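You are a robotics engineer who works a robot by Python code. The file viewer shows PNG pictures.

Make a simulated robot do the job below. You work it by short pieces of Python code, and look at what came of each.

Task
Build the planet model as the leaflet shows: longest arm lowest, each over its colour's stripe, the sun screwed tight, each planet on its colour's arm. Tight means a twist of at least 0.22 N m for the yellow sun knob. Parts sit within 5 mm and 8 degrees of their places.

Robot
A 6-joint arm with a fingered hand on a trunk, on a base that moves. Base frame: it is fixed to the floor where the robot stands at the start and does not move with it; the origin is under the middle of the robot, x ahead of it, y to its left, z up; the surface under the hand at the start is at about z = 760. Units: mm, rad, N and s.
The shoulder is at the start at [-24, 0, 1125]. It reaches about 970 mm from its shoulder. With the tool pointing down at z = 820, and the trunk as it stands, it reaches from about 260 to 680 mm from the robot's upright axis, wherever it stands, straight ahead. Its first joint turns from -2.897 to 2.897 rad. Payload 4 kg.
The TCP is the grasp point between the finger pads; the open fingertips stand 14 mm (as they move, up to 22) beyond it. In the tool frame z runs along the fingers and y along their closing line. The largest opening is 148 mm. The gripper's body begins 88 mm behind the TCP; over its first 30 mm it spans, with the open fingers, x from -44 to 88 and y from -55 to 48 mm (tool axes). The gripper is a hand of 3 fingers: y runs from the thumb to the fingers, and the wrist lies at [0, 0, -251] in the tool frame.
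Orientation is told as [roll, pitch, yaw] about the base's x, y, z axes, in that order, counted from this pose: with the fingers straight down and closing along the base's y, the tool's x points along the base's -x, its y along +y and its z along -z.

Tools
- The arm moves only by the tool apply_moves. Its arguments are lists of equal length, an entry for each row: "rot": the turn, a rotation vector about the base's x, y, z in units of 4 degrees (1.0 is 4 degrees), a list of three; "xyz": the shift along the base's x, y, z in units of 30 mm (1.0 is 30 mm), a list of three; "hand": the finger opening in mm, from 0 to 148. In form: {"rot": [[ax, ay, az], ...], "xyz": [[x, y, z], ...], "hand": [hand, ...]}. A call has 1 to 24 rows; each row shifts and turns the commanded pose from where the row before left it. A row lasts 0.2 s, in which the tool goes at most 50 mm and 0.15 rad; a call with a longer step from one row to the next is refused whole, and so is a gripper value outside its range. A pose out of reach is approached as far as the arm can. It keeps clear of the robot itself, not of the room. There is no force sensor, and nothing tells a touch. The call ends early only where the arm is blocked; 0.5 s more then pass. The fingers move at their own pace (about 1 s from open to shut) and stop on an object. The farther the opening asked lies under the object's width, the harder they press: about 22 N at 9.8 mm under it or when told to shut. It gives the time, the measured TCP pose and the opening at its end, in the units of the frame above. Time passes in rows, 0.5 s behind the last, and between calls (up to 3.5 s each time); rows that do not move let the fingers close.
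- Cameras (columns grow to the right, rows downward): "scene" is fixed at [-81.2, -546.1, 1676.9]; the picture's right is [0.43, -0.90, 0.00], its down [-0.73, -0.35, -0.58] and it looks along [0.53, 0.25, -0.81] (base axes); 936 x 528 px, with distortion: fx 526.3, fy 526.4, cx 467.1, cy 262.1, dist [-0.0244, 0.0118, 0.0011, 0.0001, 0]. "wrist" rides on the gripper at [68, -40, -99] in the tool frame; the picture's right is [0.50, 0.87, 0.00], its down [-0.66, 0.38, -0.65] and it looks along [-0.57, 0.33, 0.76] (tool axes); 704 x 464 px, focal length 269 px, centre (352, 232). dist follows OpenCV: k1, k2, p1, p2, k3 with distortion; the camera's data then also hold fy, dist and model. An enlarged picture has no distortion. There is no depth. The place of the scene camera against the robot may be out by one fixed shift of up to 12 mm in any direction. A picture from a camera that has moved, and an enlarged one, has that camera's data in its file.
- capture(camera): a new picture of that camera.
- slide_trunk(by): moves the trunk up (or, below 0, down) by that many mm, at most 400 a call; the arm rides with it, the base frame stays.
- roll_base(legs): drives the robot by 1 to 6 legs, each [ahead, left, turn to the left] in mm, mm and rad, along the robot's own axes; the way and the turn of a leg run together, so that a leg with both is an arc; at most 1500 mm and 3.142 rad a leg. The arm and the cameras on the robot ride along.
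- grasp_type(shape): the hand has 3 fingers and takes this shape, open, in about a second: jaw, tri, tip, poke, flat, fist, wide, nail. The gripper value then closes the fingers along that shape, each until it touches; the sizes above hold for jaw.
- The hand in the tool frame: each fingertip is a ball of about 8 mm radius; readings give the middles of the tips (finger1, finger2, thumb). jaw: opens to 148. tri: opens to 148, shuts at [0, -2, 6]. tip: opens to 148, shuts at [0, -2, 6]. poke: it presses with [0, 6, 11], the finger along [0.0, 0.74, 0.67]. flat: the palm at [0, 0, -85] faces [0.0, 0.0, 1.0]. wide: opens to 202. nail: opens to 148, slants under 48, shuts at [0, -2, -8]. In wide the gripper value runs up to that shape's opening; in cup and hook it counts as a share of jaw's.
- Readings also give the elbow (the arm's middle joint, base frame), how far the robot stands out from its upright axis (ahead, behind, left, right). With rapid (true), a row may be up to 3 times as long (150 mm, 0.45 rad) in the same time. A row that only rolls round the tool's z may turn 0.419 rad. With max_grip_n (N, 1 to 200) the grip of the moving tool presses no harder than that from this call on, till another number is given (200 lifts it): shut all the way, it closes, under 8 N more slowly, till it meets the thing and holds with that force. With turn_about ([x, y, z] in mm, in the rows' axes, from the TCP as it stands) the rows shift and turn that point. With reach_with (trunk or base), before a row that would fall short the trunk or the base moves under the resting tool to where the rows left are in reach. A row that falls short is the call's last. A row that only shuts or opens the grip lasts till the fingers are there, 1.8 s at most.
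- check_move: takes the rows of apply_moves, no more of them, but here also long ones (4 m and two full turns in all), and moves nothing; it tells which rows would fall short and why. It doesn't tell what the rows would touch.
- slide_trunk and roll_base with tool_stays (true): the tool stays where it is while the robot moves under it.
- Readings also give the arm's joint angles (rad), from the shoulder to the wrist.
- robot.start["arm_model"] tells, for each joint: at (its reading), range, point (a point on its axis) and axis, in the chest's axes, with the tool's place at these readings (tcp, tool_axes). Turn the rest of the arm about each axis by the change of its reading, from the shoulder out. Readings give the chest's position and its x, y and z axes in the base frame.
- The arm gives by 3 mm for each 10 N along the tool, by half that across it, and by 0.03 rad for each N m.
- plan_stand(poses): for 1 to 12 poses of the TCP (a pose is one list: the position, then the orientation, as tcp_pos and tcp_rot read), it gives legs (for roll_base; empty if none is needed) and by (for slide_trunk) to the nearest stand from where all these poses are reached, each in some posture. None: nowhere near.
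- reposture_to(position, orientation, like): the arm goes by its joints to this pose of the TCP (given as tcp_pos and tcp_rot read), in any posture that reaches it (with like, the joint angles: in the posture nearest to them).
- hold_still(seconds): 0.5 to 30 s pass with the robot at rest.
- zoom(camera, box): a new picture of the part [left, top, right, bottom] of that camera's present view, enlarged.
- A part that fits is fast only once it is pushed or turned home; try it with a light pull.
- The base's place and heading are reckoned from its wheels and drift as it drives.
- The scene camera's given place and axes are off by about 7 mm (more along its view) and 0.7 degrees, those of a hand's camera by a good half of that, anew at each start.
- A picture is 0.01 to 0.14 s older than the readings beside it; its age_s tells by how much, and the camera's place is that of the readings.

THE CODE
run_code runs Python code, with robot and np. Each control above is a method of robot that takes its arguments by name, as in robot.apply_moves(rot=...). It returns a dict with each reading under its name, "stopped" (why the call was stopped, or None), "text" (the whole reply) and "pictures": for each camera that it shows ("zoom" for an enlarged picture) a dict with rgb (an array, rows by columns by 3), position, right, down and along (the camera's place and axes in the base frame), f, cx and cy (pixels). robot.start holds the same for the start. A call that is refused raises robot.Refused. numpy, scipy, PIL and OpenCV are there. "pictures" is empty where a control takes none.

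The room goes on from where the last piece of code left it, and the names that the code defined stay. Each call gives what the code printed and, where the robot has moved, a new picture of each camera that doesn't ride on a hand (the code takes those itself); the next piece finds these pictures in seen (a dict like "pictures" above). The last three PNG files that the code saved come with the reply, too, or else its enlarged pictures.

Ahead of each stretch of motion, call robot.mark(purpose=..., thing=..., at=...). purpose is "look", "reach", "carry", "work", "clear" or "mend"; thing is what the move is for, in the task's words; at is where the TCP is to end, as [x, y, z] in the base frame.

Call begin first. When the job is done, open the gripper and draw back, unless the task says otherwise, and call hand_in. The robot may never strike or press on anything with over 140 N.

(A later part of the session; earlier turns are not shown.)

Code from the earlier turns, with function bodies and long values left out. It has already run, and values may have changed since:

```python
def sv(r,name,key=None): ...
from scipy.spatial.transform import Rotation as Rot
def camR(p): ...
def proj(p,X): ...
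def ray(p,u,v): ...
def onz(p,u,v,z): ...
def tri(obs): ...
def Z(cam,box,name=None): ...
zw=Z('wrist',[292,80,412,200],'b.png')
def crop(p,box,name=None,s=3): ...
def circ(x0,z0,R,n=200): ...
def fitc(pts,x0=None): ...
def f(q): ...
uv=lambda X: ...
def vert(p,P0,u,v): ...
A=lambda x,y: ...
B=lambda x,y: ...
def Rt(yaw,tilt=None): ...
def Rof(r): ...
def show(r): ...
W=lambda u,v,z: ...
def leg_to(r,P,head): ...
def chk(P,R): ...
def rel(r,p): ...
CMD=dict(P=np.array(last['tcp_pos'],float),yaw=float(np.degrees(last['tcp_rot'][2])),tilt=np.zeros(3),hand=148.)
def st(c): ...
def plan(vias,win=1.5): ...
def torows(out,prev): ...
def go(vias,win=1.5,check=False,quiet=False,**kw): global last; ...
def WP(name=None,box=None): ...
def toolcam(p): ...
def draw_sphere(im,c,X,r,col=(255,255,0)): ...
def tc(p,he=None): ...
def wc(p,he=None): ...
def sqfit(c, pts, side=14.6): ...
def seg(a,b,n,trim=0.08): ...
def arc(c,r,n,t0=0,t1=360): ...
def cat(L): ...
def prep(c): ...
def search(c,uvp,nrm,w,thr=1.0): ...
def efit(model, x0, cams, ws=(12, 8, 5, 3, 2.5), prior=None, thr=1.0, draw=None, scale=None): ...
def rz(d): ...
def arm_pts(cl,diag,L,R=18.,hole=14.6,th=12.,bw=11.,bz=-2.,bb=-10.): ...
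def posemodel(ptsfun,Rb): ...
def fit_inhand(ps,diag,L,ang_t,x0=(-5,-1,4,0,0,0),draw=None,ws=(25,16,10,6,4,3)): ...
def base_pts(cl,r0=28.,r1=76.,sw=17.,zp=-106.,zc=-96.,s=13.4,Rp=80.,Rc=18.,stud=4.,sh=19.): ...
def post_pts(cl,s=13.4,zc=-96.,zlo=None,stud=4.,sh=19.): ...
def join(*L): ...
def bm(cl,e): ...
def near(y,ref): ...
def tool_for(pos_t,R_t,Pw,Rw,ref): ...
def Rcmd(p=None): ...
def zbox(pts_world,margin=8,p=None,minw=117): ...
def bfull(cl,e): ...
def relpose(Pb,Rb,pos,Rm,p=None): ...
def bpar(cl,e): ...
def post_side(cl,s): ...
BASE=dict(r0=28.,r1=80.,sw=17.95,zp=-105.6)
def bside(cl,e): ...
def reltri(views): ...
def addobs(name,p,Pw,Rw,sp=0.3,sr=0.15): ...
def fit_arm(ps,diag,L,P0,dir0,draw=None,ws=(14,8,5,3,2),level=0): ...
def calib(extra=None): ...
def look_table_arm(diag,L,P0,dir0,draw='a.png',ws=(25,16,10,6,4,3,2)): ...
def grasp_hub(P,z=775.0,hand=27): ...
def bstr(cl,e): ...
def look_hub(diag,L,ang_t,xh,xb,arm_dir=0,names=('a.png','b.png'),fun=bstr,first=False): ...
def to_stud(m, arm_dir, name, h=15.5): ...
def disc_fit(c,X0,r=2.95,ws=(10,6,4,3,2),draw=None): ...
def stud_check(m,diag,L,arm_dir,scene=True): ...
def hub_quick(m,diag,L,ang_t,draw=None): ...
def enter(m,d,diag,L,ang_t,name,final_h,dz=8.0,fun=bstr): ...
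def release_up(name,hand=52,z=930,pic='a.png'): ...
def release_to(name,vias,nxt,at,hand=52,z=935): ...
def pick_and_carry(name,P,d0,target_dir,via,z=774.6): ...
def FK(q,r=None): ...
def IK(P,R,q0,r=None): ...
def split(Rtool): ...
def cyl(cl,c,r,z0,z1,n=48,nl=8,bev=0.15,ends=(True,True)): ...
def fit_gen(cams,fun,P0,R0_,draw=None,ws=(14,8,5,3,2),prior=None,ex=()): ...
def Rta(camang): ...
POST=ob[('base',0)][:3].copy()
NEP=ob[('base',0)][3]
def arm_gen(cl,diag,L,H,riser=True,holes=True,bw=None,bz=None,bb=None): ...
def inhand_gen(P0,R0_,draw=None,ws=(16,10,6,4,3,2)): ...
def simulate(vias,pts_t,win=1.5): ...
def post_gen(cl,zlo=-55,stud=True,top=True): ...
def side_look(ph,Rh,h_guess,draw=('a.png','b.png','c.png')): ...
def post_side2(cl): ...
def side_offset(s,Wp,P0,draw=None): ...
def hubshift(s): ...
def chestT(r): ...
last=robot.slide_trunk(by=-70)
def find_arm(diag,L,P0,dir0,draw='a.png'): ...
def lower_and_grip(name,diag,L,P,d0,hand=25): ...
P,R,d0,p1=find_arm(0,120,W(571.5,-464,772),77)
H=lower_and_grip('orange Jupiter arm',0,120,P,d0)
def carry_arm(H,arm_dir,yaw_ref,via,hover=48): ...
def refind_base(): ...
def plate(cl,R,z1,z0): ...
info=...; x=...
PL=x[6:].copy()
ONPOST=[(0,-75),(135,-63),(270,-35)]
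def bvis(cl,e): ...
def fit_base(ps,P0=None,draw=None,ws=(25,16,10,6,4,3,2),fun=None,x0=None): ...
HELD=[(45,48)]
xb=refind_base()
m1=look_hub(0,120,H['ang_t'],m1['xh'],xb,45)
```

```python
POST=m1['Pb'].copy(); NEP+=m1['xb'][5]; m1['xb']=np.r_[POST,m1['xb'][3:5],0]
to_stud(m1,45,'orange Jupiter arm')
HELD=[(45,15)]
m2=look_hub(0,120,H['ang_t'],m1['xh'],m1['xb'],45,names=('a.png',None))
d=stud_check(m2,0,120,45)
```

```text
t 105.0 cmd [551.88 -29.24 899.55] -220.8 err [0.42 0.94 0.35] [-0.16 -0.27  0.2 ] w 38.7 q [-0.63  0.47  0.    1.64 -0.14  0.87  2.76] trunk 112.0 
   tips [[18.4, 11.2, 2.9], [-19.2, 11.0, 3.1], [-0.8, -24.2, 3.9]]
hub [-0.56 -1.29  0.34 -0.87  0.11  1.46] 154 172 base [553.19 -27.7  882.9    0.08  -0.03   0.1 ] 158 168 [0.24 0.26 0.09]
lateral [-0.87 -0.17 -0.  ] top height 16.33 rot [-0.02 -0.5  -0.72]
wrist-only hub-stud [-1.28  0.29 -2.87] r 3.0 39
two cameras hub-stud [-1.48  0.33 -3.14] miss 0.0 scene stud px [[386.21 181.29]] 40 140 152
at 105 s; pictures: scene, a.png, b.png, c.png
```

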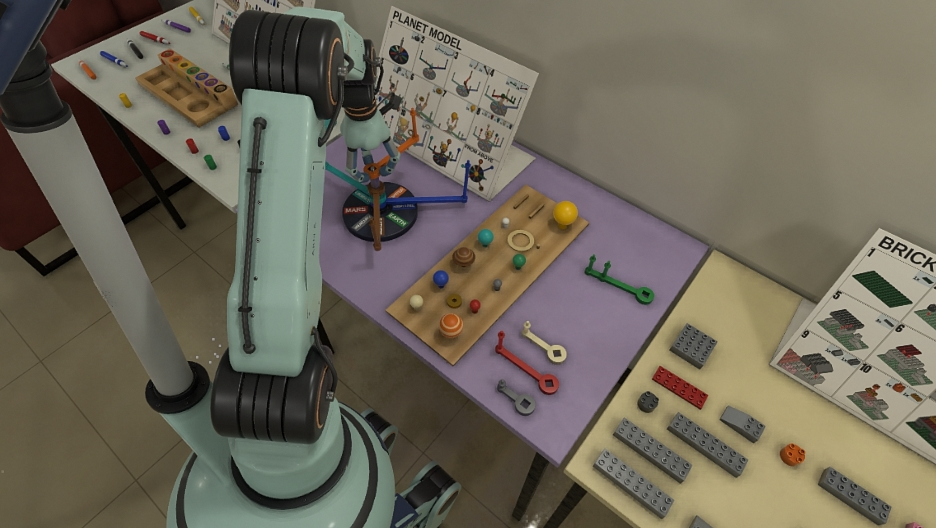

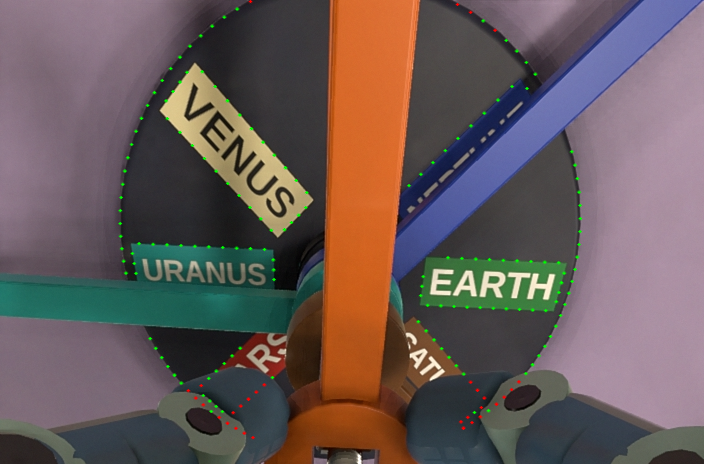

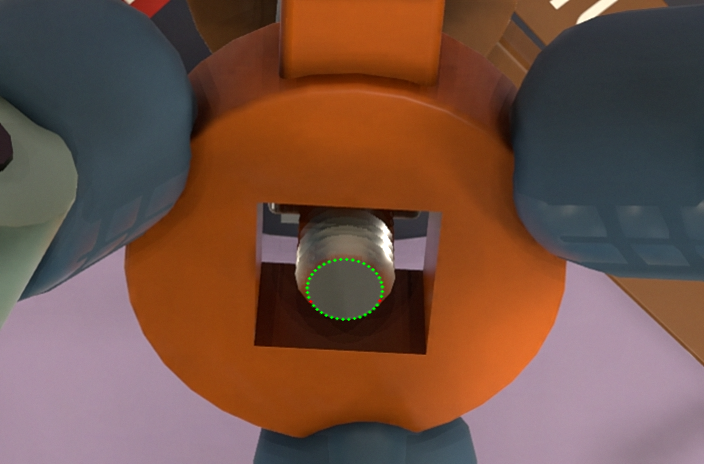

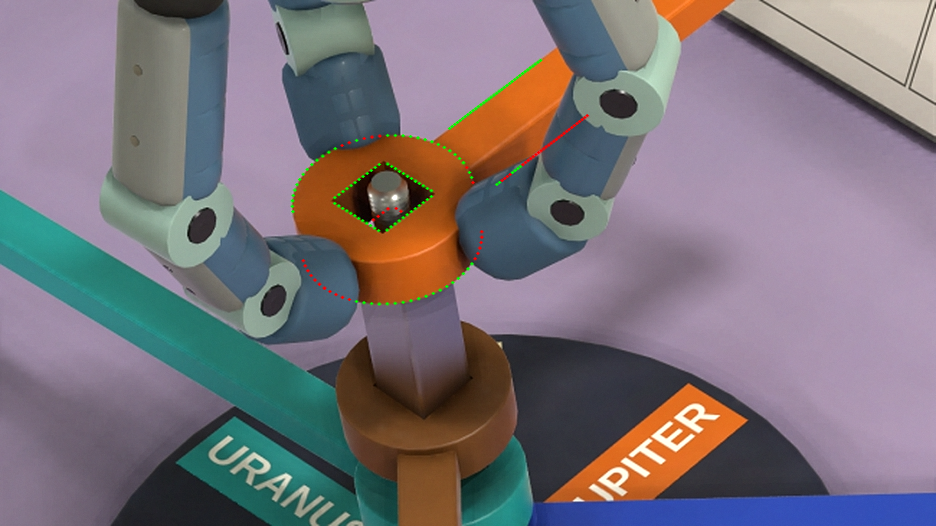

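```python
def enter(m,d,H,final_h,dz=7.5,dyaw=0):
    h0=19.2+d[2]
    robot.mark(purpose='work',thing=H['name']+' onto the post',at=(CMD['P']+[0,0,final_h-h0]).tolist())
    go([dict(d=[-d[0],-d[1],0],yaw=CMD['yaw']+dyaw,n=1.5),dict(d=[0,0,-dz],v=3.5)],win=1,quiet=True)
    h=height(m,H); print('expected',round(m['h']-dz,2))
    return h,(h-(m['h']-dz))<1.6
def height(m,H,draw='a.png'):
    x,p2=hub_quick(m,H['diag'],H['L'],H['ang_t'],draw=draw)
    p1=WP(None,zbox(arc(POST+[0,0,-105.6],86,24)[0],margin=2)); Pb,Rb,xb,i2=fit_base([p1],x0=m['xb'],ws=(8,6,4,3,2))
    h=(CMD['P']+Rcmd()@x[:3]-Pb)[2]; print('in-hand shift',x-m['xh'],'height',round(h,2),'base',xb,i2['inl'],i2['n'],'z err',round(last['tcp_pos'][2]-CMD['P'][2],1)); return h
h,ok=enter(m2,d,H,-48,dyaw=0.5)
if ok:
    go([dict(d=[0,0,-19-h],v=12),dict(d=[0,0,-29],v=5)],win=1)
    HELD=[(45,-47)]; ONPOST=[(0,-84),(135,-72),(270,-60)]
    h=height(m2,H,'b.png'); Z('scene',[325,140,425,240],'c.png')
```

```text
in-hand shift [ 0.04 -0.02 -0.02  0.03  0.26 -0.  ] height 9.17 base [553.41 -27.72 882.58   0.07  -0.05   0.07] 145 154 z err 0.8
expected 8.83
t 108.8 cmd [553.36 -29.57 834.88] -220.3 err [-0.16 -0.73 -1.28] [-0.15 -0.18  0.16] w 39.0 q [-0.62  0.57  0.    1.66 -0.15  0.74  2.76] trunk 112.0 
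   tips [[18.2, 10.0, 3.3], [-19.2, 11.0, 3.1], [-0.8, -24.2, 3.9]]
in-hand shift [ 0.14  0.12 -0.5   0.64  0.67 -0.44] height -47.56 base [554.02 -28.15 882.62   0.13   0.24   0.14] 143 160 z err -1.3
at 109 s; pictures: scene, a.png, b.png, c.png
```

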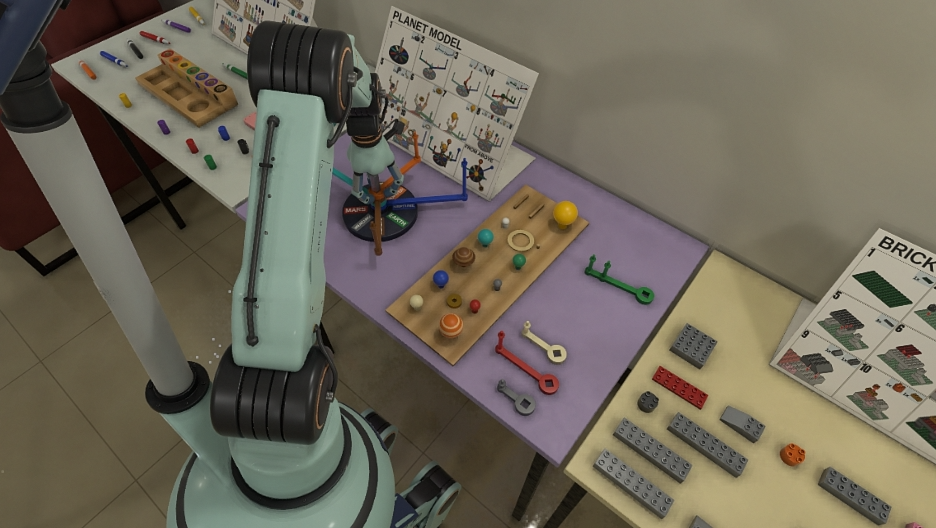

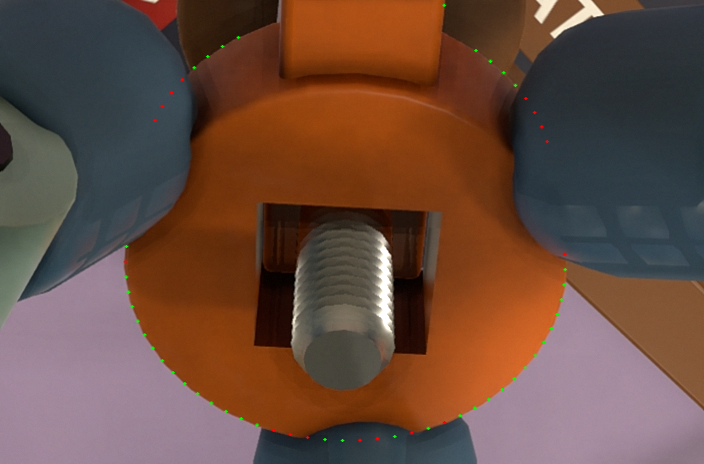

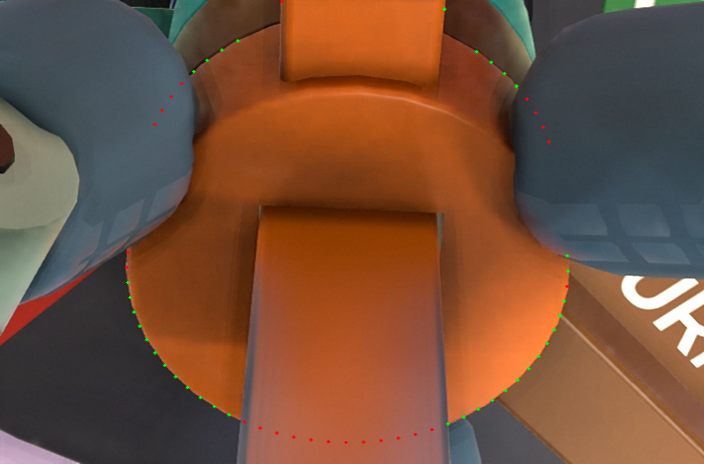

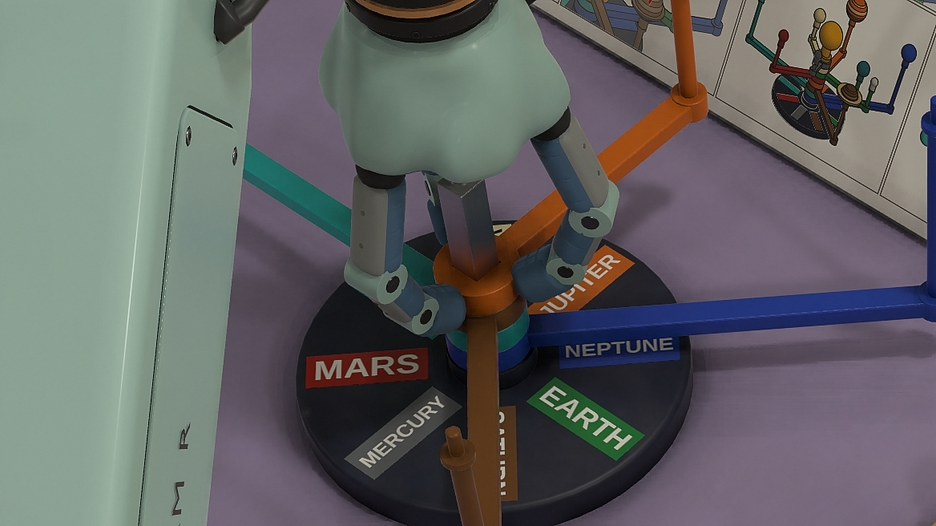

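```python
POST=np.array([553.4,-27.8,882.7])
def next_arm(name,nxt,Pg,yaw,diag,L,dir0,via,hand=46):
    robot.mark(purpose='clear',thing=name,at=[POST[0],POST[1],940])
    go([dict(hand=48,n=2),dict(n=0.4),dict(d=[0,0,22],v=22),dict(P=[POST[0],POST[1],940],tilt=np.zeros(3),v=38)],win=1,quiet=True)
    WP('c.png'); y0=CMD['yaw']
    robot.mark(purpose='reach',thing=nxt,at=[Pg[0],Pg[1],773])
    go([dict(P=via,yaw=y0+0.6*(yaw-y0),hand=hand),dict(P=[Pg[0],Pg[1],865],yaw=yaw),dict(P=[Pg[0],Pg[1],812],v=28)],win=2)
    return find_arm(diag,L,Pg,dir0)
P,R,d0,p1=next_arm('orange Jupiter arm','red Mars arm',W(450.7,-418,772),-133.5,1,100,76.5,W(500,-200,945))
```

```text
t 114.5 cmd [ 331.84 -517.43  812.  ] -133.5 err [-0.44 -1.17  0.6 ] [-0.28 -0.13  0.06] w 45.8 q [ 0.57  0.37  0.    2.17  0.22  0.45 -0.22] trunk 112.0 
   tips [[26.0, 14.9, 5.9], [-26.1, 15.2, 5.9], [0.6, -31.0, 6.6]]
arm at [ 330.68 -519.52  771.72] [ 450.1  -420.31  771.72] dir 76.47 tilt [0.41 0.11] 295 301
at 114 s; pictures: scene, c.png, a.png
```

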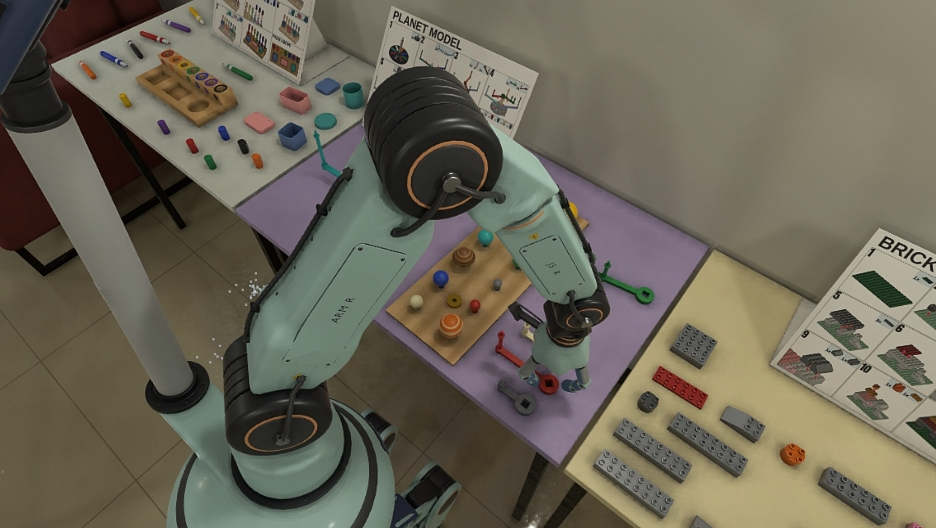

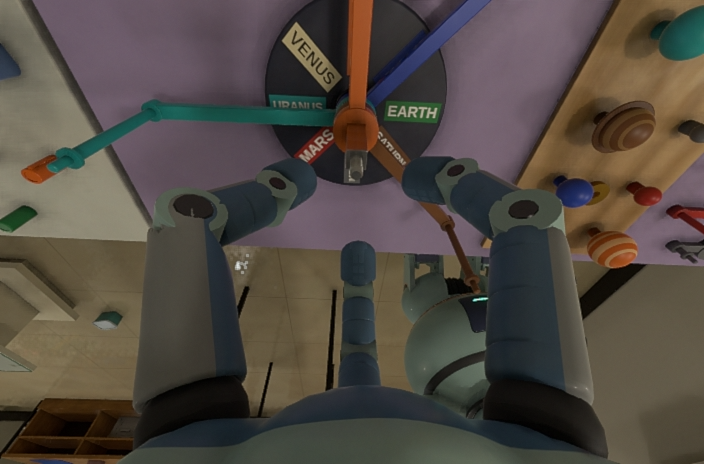

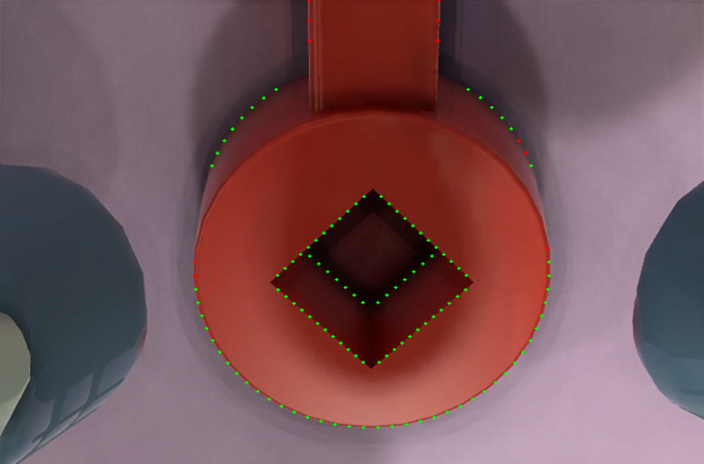

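```python
ONPOST=[(0,-84),(135,-72),(270,-60),(45,-48)]
def fetch(name,diag,L,P,d0,arm_dir,dyaw,via):
    global HELD
    H=lower_and_grip(name,diag,L,P,d0)
    if H is None or H['xh'][2]>1.7 or np.abs(H['xh'][3:]).max()>4: print('poor hold'); return H,None
    carry_arm(H,arm_dir,CMD['yaw']+dyaw,via); HELD=[(arm_dir,48)]
    m1=look_hub(diag,L,H['ang_t'],H['xh'],np.r_[POST,0,0,0],arm_dir)
    return H,m1
H,m1=fetch('red Mars arm',1,100,P,d0,180,45,W(505,-190,958))
```

```text
arm at [ 330.95 -519.74  772.6 ] [ 450.42 -420.46  772.6 ] dir 76.6 tilt [0.46 0.08] 282 288
hub from TCP [ 0.27 -0.22 -3.12]
t 117.3 cmd [ 330.95 -519.74  773.2 ] -133.5 err [-0.65 -0.26  1.4 ] [-0.28 -0.13 -0.06] w 37.4 q [ 0.56  0.47  0.    2.16  0.27  0.36 -0.27] trunk 112.0 
   tips [[18.5, 10.8, 3.5], [-18.5, 11.6, 4.0], [-0.1, -22.9, 4.2]]
in hand [-0.35  0.2   0.58 -0.4   0.06  0.83] 195 199 ang_t -30.1 w 37.2
t 123.2 cmd [553.19 -27.45 931.28] -87.4 err [ 0.11 -0.15  0.72] [ 0.46 -0.09 -0.05] w 36.9 q [-0.64  0.45  0.    1.57 -0.12  0.99  0.43] trunk 112.0 
   tips [[18.5, 10.8, 3.5], [-20.4, 10.6, 4.1], [-0.1, -22.9, 4.2]]
hub [-0.5   0.11  0.59 -0.55  0.05  1.27] 167 197 base [555.76 -28.7  882.76  -0.42   0.19   0.42] 164 168 [0.24 0.22 0.1 ]
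lateral [-2.59  0.4   0.01] top height 47.93 rot [ 0.42 -0.35 -0.86]
at 123 s; pictures: scene, b.png, a.png
```

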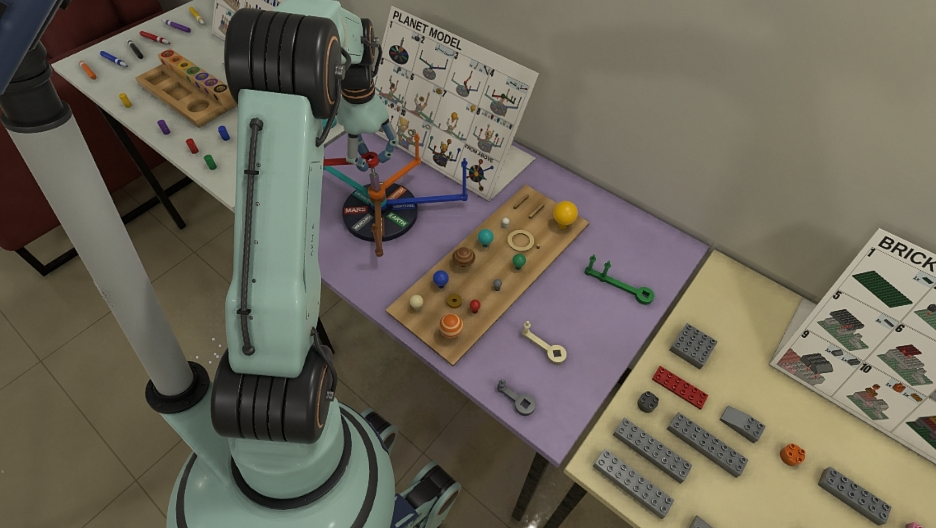

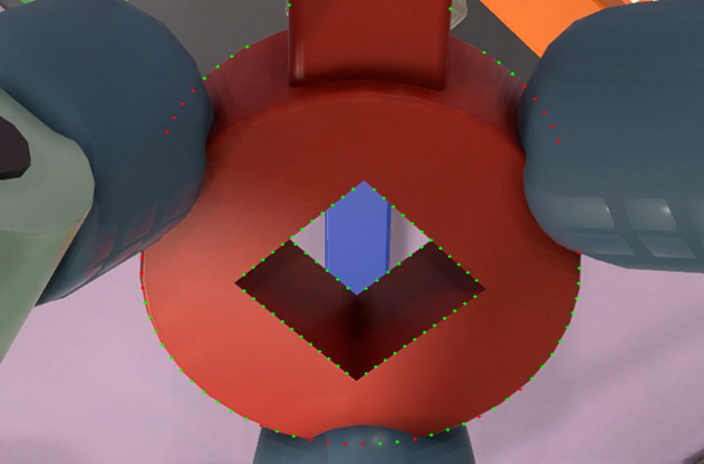

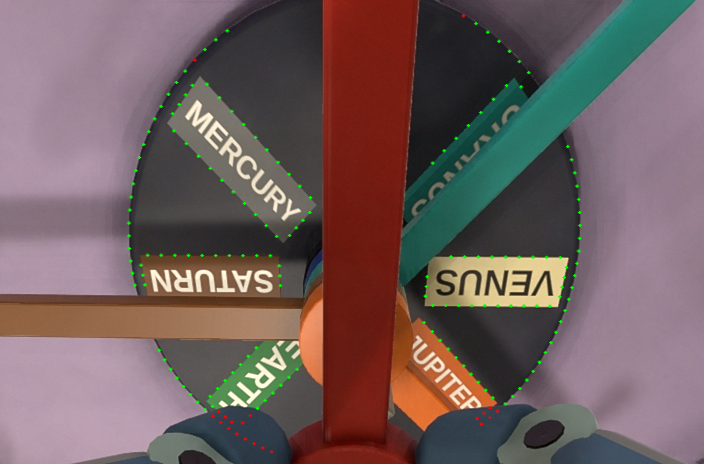

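```python
addobs('base',m2['pics'][0],m2['Pb'],m2['Rb'],0.3,0.3)
def to_stud(m,arm_dir,name,h=15.5):
    tg=tool_for(m['pos'],m['Rm'],m['Pb']+[0,0,h],m['Rb']@rz(arm_dir),CMD['yaw'])
    robot.mark(purpose='carry',thing=name,at=tg['P'].tolist())
    go([dict(tg,P=tg['P']+[0,0,19],v=8),dict(tg,v=10)],win=1,quiet=True)
def seat(H,m1,arm_dir,final_h):
    global HELD
    addobs('base',m1['pics'][0],m1['Pb'],m1['Rb'],0.3,0.3)
    to_stud(m1,arm_dir,H['name']); HELD=[(arm_dir,15)]
    m2=look_hub(H['diag'],H['L'],H['ang_t'],m1['xh'],m1['xb'],arm_dir,names=(None,None))
    addobs('base',m2['pics'][0],m2['Pb'],m2['Rb'],0.3,0.3)
    dw=stud_check(m2,H['diag'],H['L'],arm_dir,scene=False); d=stud_check(m2,H['diag'],H['L'],arm_dir)
    if np.linalg.norm((d-dw)[:2])>0.45: print('cameras disagree'); return m2,d,dw,False
    _,Rw=relpose(m2['Pb'],m2['Rb'],m2['pos'],m2['Rm']); dy=-np.degrees(Rot.from_matrix(Rw@(m2['Rb']@rz(arm_dir)).T).as_rotvec())[2]
    d=(2*d+dw)/3
    h,ok=enter(m2,d,H,final_h,dyaw=dy*0.7)
    if ok:
        rest=final_h-h
        go(([dict(d=[0,0,rest+6],v=12)] if rest<-8 else [])+[dict(d=[0,0,(-6 if rest<-8 else rest)-1.0],v=3.5)],win=1,quiet=True)
        HELD=[(arm_dir,final_h)]; h=height(m2,H,None); Z('scene',[325,140,425,240],'a.png')
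    return m2,d,dw,ok
m2,d,dw,ok=seat(H,m1,180,-35.7); print(ok)
```

```text
hub [-0.52  0.12  0.58 -0.25  0.43  1.38] 164 184 base [555.55 -27.09 882.27  -0.43   0.06   0.47] 151 158 [0.23 0.27 0.1 ]
lateral [ 0.2  -1.75  0.01] top height 15.99 rot [ 0.37  0.45 -0.17]
wrist-only hub-stud [-0.29 -1.61 -3.2 ] r 3.01 40
wrist-only hub-stud [-0.29 -1.61 -3.2 ] r 3.01 40
two cameras hub-stud [-0.35 -1.58 -3.2 ] miss 0.05 scene stud px [[386.24 181.29]] 39 122 138
in-hand shift [ 0.14 -0.06  0.   -0.05 -0.58 -0.52] height 8.91 base [555.19 -27.19 881.86  -0.41   0.02   0.1 ] 149 156 z err 1.1
expected 8.49
in-hand shift [ 0.36 -0.25 -0.59 -0.15  0.28 -0.47] height -35.95 base [555.56 -26.73 881.7   -0.34   0.14   0.11] 159 166 z err 2.8
True
at 127 s; pictures: scene, b.png, c.png, a.png
```

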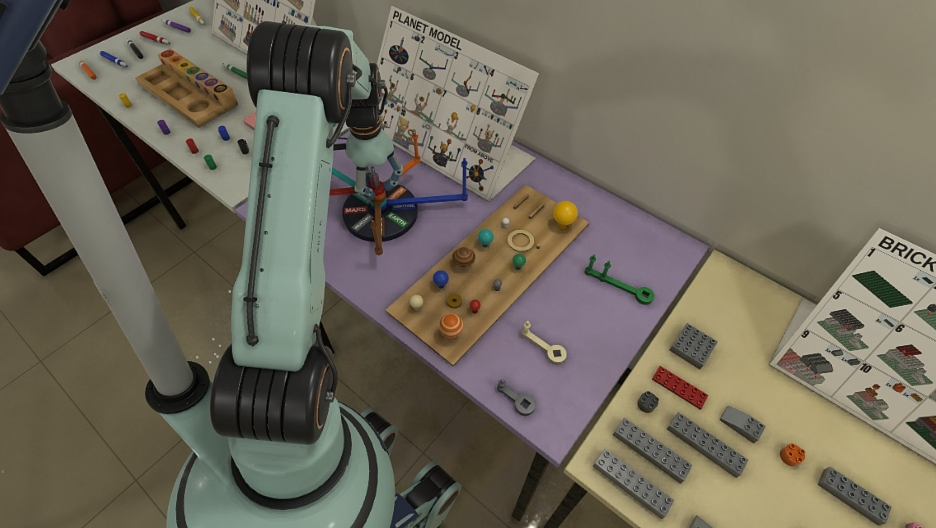

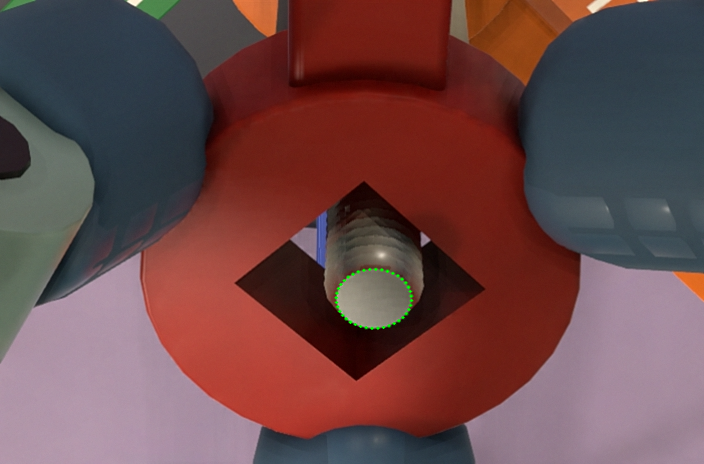

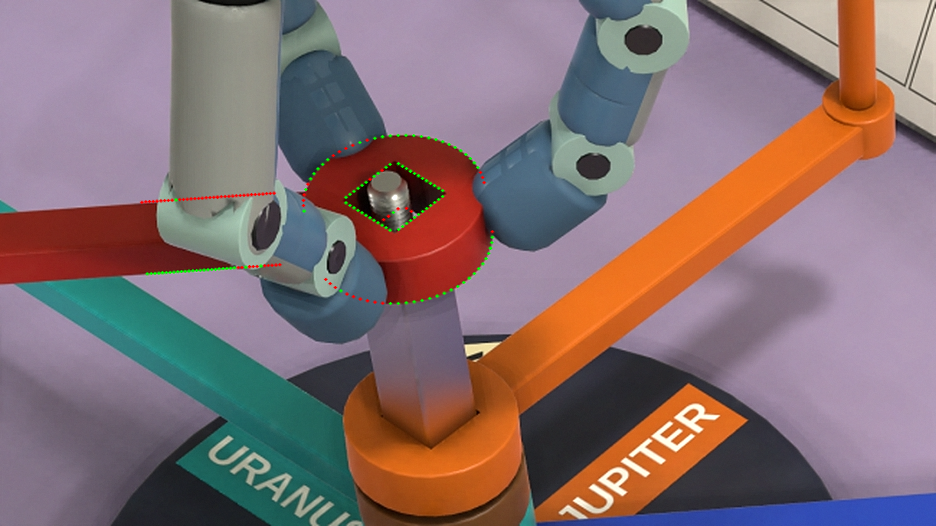

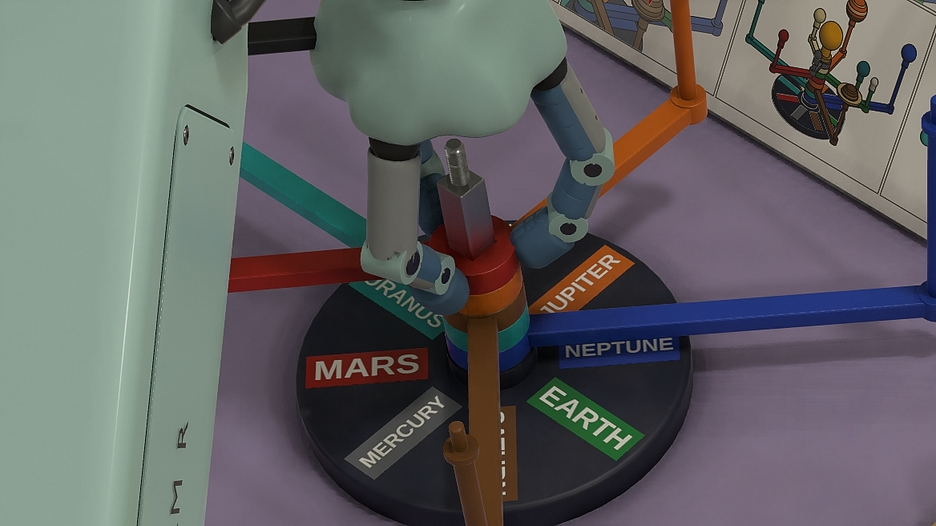

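```python
ONPOST.append((180,-36))
HE,ob=calib(); print(ob); POST=ob[('base',1)][:3].copy(); NEP=ob[('base',1)][3]
P,R,d0,p1=next_arm('red Mars arm','green Earth arm',W(733,-460,772),-124.7,0,80,85.3,W(650,-220,945),hand=50)
```

```text
HE [ 2.8  -3.61 -4.51  0.02 -0.66  0.2 ] rms 0.7235407994156939
{('base', 0): array([555.18, -26.73, 882.57, -58.  ]), ('base', 1): array([554.67, -27.42, 882.66, -57.8 ]), ('blue', 0): array([ 775.21, -623.4 ,  771.94,   77.49]), ('brown', 0): array([ 696.17, -652.78,  771.73,   76.97]), ('teal', 0): array([ 495.93, -610.23,  772.06,   76.47])}
t 133.2 cmd [ 594.66 -628.7   812.  ] -124.7 err [-1.16 -0.1   0.9 ] [ 0.14 -0.1   0.31] w 50.0 q [ 0.41  0.95  0.    0.93  0.08  1.1  -0.06] trunk 112.0 
   tips [[27.7, 16.1, 6.1], [-28.4, 15.8, 5.9], [-0.2, -31.8, 6.2]]
arm at [ 595.63 -627.53  771.69] [ 733.64 -458.63  771.69] dir 85.46 tilt [0.3  0.21] 277 299
at 133 s; pictures: scene, c.png, a.png
```

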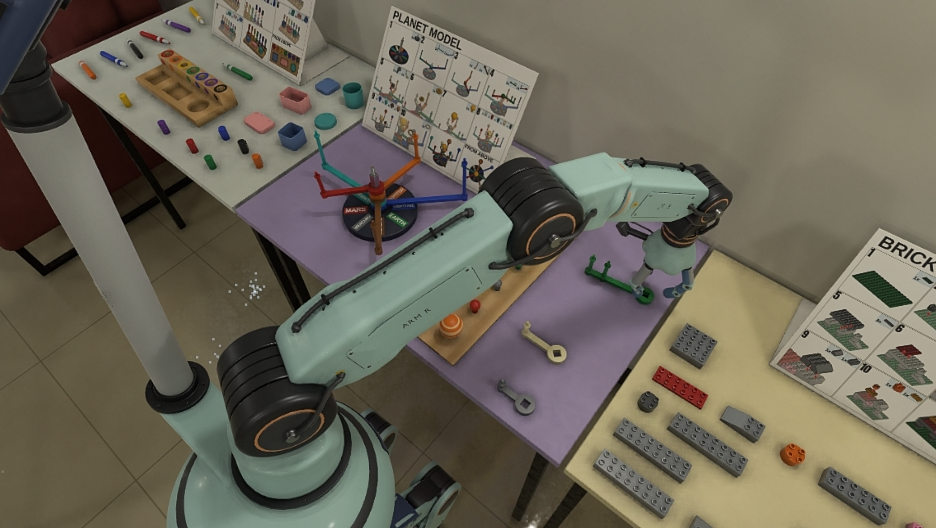

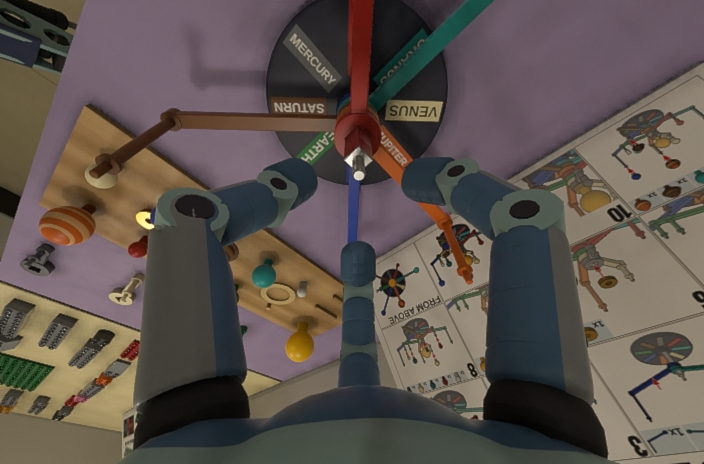

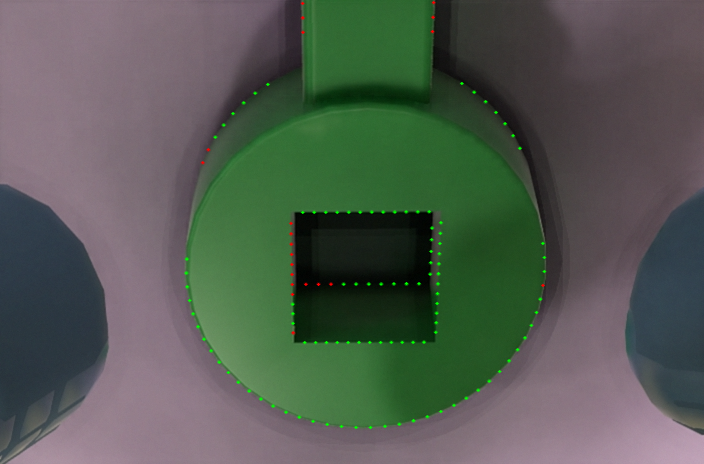

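```python
H,m1=fetch('green Earth arm',0,80,P,d0,315,172,W(640,-180,958))
```

```text
arm at [ 595.33 -627.7   771.57] [ 733.4  -458.87  771.57] dir 85.49 tilt [0.27 0.13] 283 304
hub from TCP [-0.3  -0.17 -4.12]
t 136.0 cmd [ 595.33 -627.7   772.17] -124.7 err [-0.03 -1.2   1.23] [ 0.14 -0.1   0.31] w 37.5 q [ 0.4   1.01  0.    0.92  0.08  1.05 -0.06] trunk 112.0 
   tips [[19.3, 11.2, 4.1], [-18.4, 11.5, 4.7], [-0.4, -24.7, 4.5]]
in hand [-0.29 -0.9   0.81 -0.19 -0.31  1.06] 203 212 ang_t -30.2 w 37.3
t 144.5 cmd [553.8  -27.02 931.47] 48.1 err [ 1.   -0.68  0.83] [ 0.05  0.36 -0.17] w 37.1 q [-0.64  0.45  0.    1.56 -0.13  1.   -1.93] trunk 112.0 
   tips [[18.3, 9.9, 4.0], [-18.4, 11.5, 4.7], [0.1, -23.7, 5.1]]
hub [-0.4  -1.23  0.59 -0.68 -0.14  1.82] 197 208 base [552.97 -26.88 882.53  -0.28  -0.37   0.09] 141 145 [0.22 0.26 0.1 ]
lateral [ 2.32 -0.91  0.02] top height 48.34 rot [ 0.48  0.84 -0.85]
at 145 s; pictures: scene, b.png, a.png
```

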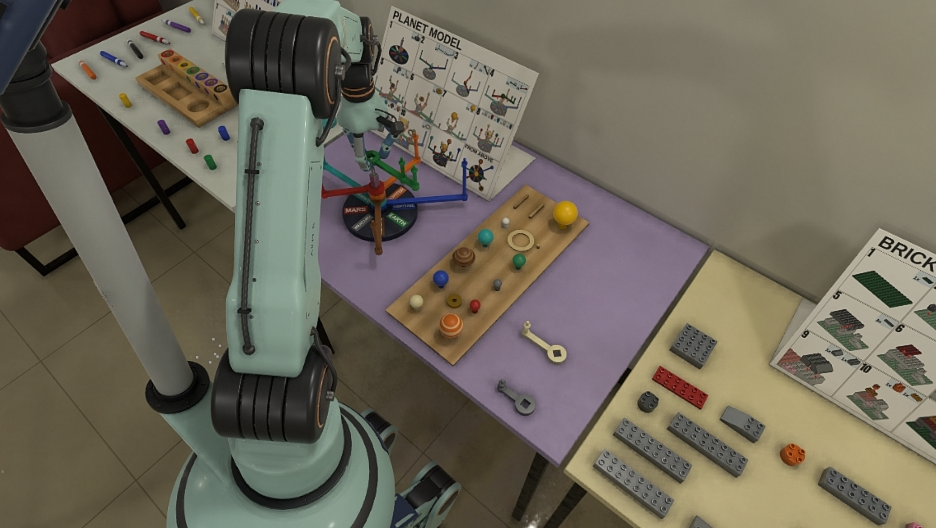

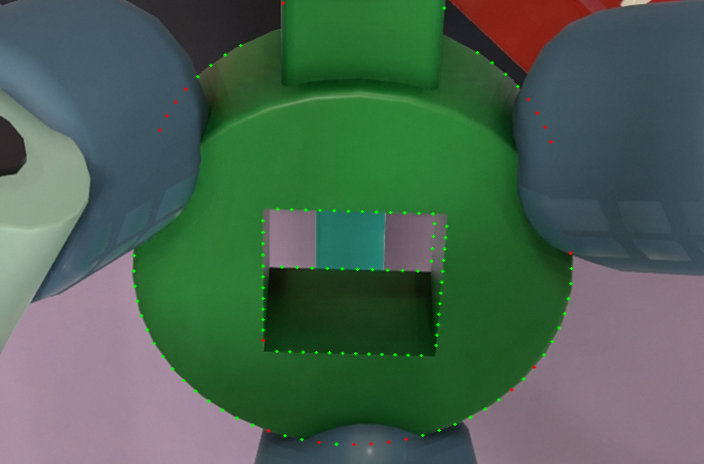

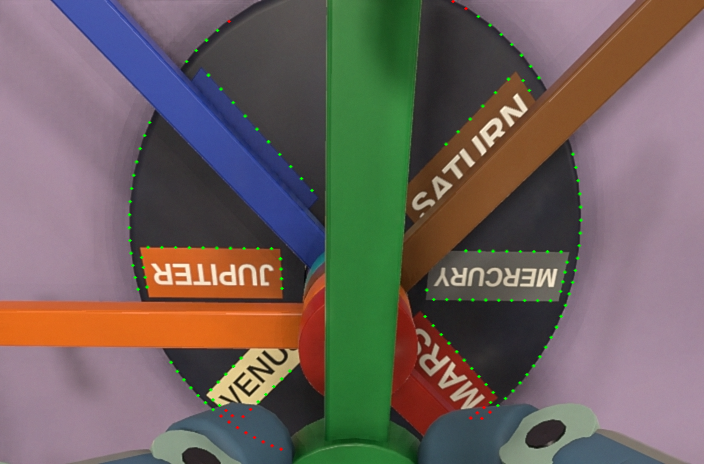

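```python
m2,d,dw,ok=seat(H,m1,315,-23.9); print(ok)
```

```text
hub [-0.41 -1.24  0.57 -0.42  0.26  1.82] 182 205 base [552.59 -26.82 882.3   -0.27  -0.26  -0.37] 134 141 [0.22 0.26 0.09]
lateral [ 0.47 -0.13  0.  ] top height 15.74 rot [-0.48 -0.03  0.45]
wrist-only hub-stud [ 0.47  0.32 -3.46] r 3.01 35
wrist-only hub-stud [ 0.47  0.32 -3.46] r 3.01 35
two cameras hub-stud [ 0.53  0.64 -3.9 ] miss 0.01 scene stud px [[386.18 181.28]] 39 112 158
in-hand shift [-0.05 -0.1   0.04 -0.15 -0.04  0.11] height 8.16 base [552.69 -27.6  882.35   0.02  -0.39  -0.17] 126 133 z err 1.3
expected 8.24
in-hand shift [-0.14 -0.54 -0.58  0.41  1.65  0.47] height -23.79 base [552.98 -27.68 881.86   0.03  -0.26  -0.19] 129 144 z err 0.4
True
at 149 s; pictures: scene, b.png, c.png, a.png
```

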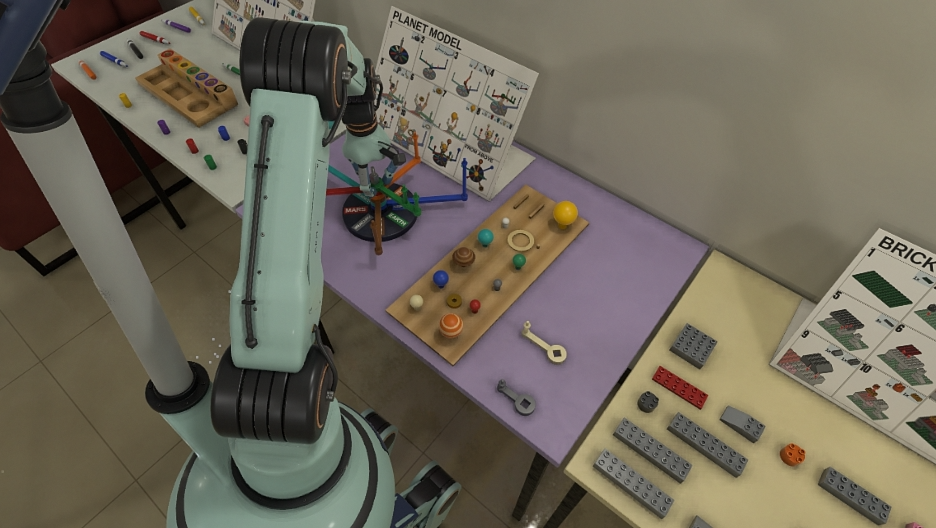

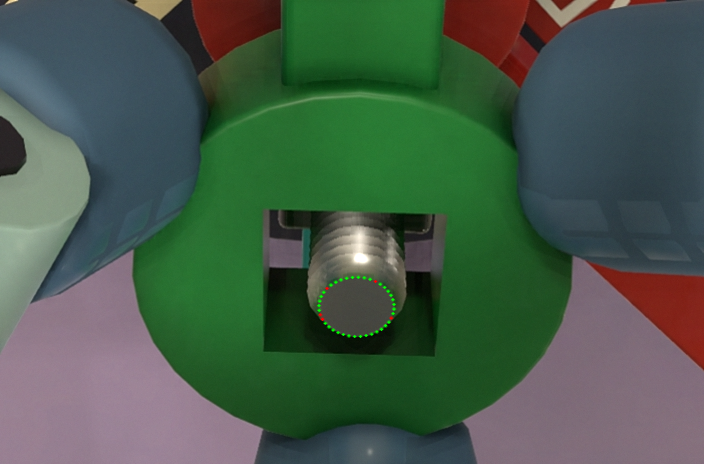

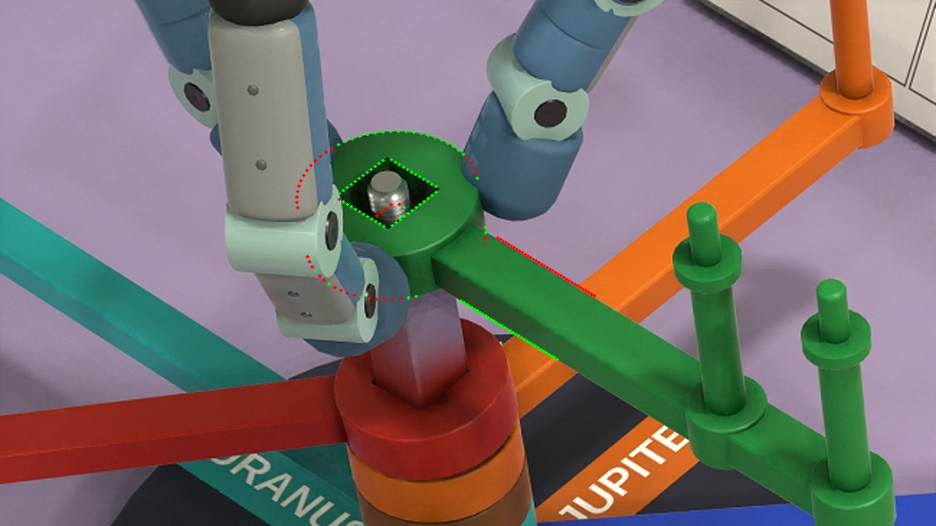

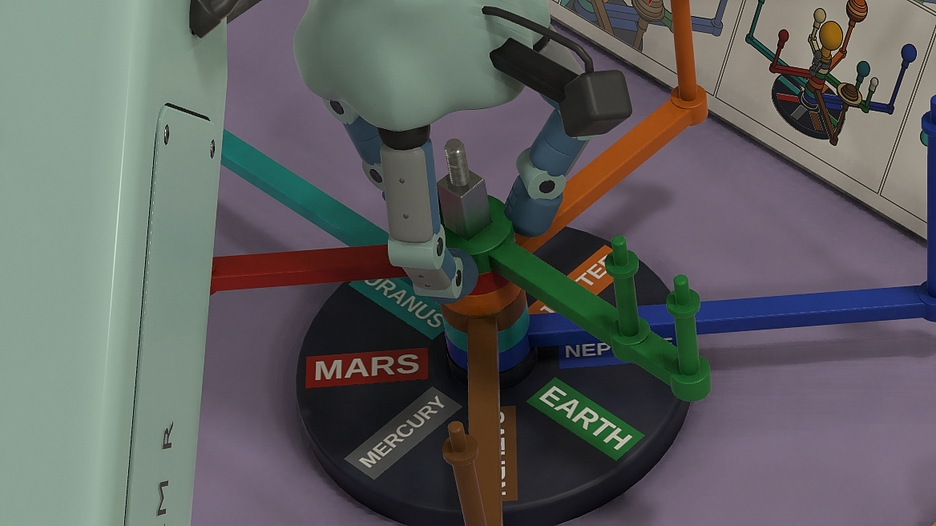

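```python
ONPOST.append((315,-24))
HE,ob=calib(); print(ob[('base',1)]); POST=ob[('base',1)][:3].copy(); NEP=ob[('base',1)][3]
P,R,d0,p1=next_arm('green Earth arm','cream Venus arm',W(509.5,-397.5,772),-132,1,68,78,W(525,-200,945),hand=50)
```

```text
HE [ 2.56 -4.27 -4.53 -0.02 -0.65  0.16] rms 0.789152295366419
[553.97 -27.11 882.59 -57.81]
t 156.8 cmd [ 393.9  -512.29  812.  ] -132.0 err [1.4  0.49 1.5 ] [-0.14 -0.33  0.28] w 50.9 q [ 0.46  0.43  0.    2.02  0.16  0.53 -0.08] trunk 112.0 
   tips [[28.9, 16.1, 5.9], [-28.8, 16.5, 5.9], [0.2, -31.6, 5.0]]
arm at [ 390.18 -511.21  771.11] [ 505.63 -397.38  771.11] dir 76.22 tilt [0.67 0.14] 307 316
at 157 s; pictures: scene, c.png, a.png
```

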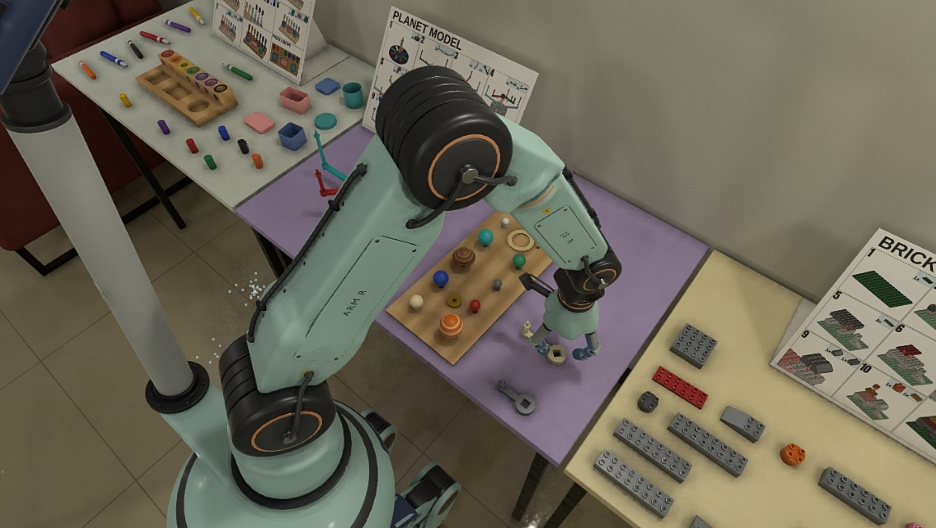

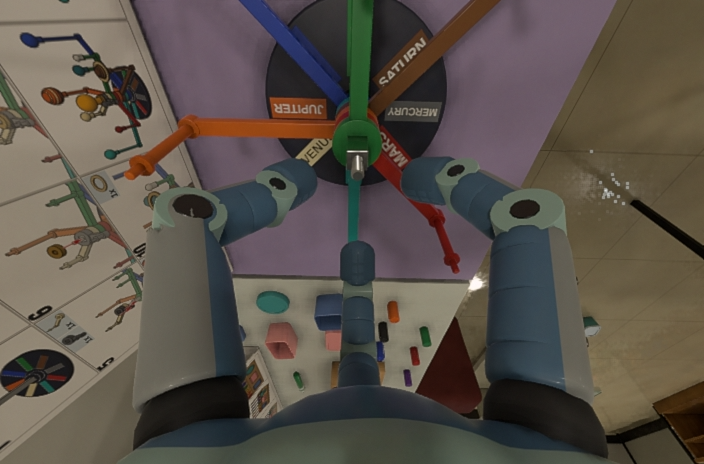

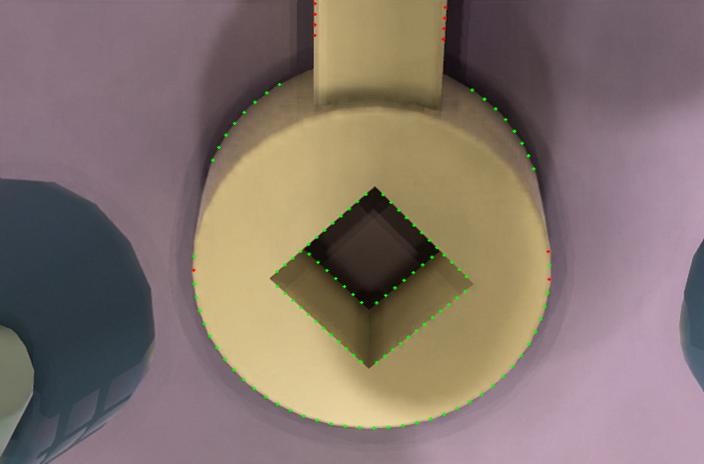

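```python
H,m1=fetch('cream Venus arm',1,68,P,d0,90,-44,W(525,-190,955))
```

```text
arm at [ 390.83 -511.25  771.85] [ 506.28 -397.26  771.85] dir 76.22 tilt [0.55 0.24] 301 303
hub from TCP [ 0.65 -0.04 -3.26]
t 159.5 cmd [ 390.83 -511.25  772.45] -132.0 err [ 1.87 -0.65  1.15] [-0.14 -0.33  0.28] w 38.2 q [ 0.45  0.52  0.    2.03  0.19  0.44 -0.12] trunk 112.0 
   tips [[19.1, 11.1, 4.8], [-19.9, 10.7, 4.7], [0.5, -24.2, 4.2]]
in hand [ 0.23 -1.8   0.78  0.27  0.12  1.05] 204 209 ang_t -28.2 w 38.2
t 165.3 cmd [553.91 -28.92 931.38] -175.0 err [ 0.69  0.62 -0.08] [-0.05 -0.25  0.28] w 38.3 q [-0.64  0.45  0.    1.57 -0.14  0.99  1.96] trunk 112.0 
   tips [[19.1, 11.1, 4.8], [-19.9, 10.7, 4.7], [0.5, -24.2, 4.2]]
hub [ 0.31 -1.95  0.65 -0.17 -0.02  1.41] 194 210 base [553.33 -27.08 882.42   0.19   0.34  -0.31] 130 133 [0.27 0.26 0.12]
lateral [ 0.43  0.29 -0.  ] top height 48.3 rot [-0.65 -0.23 -0.05]
at 165 s; pictures: scene, b.png, a.png
```

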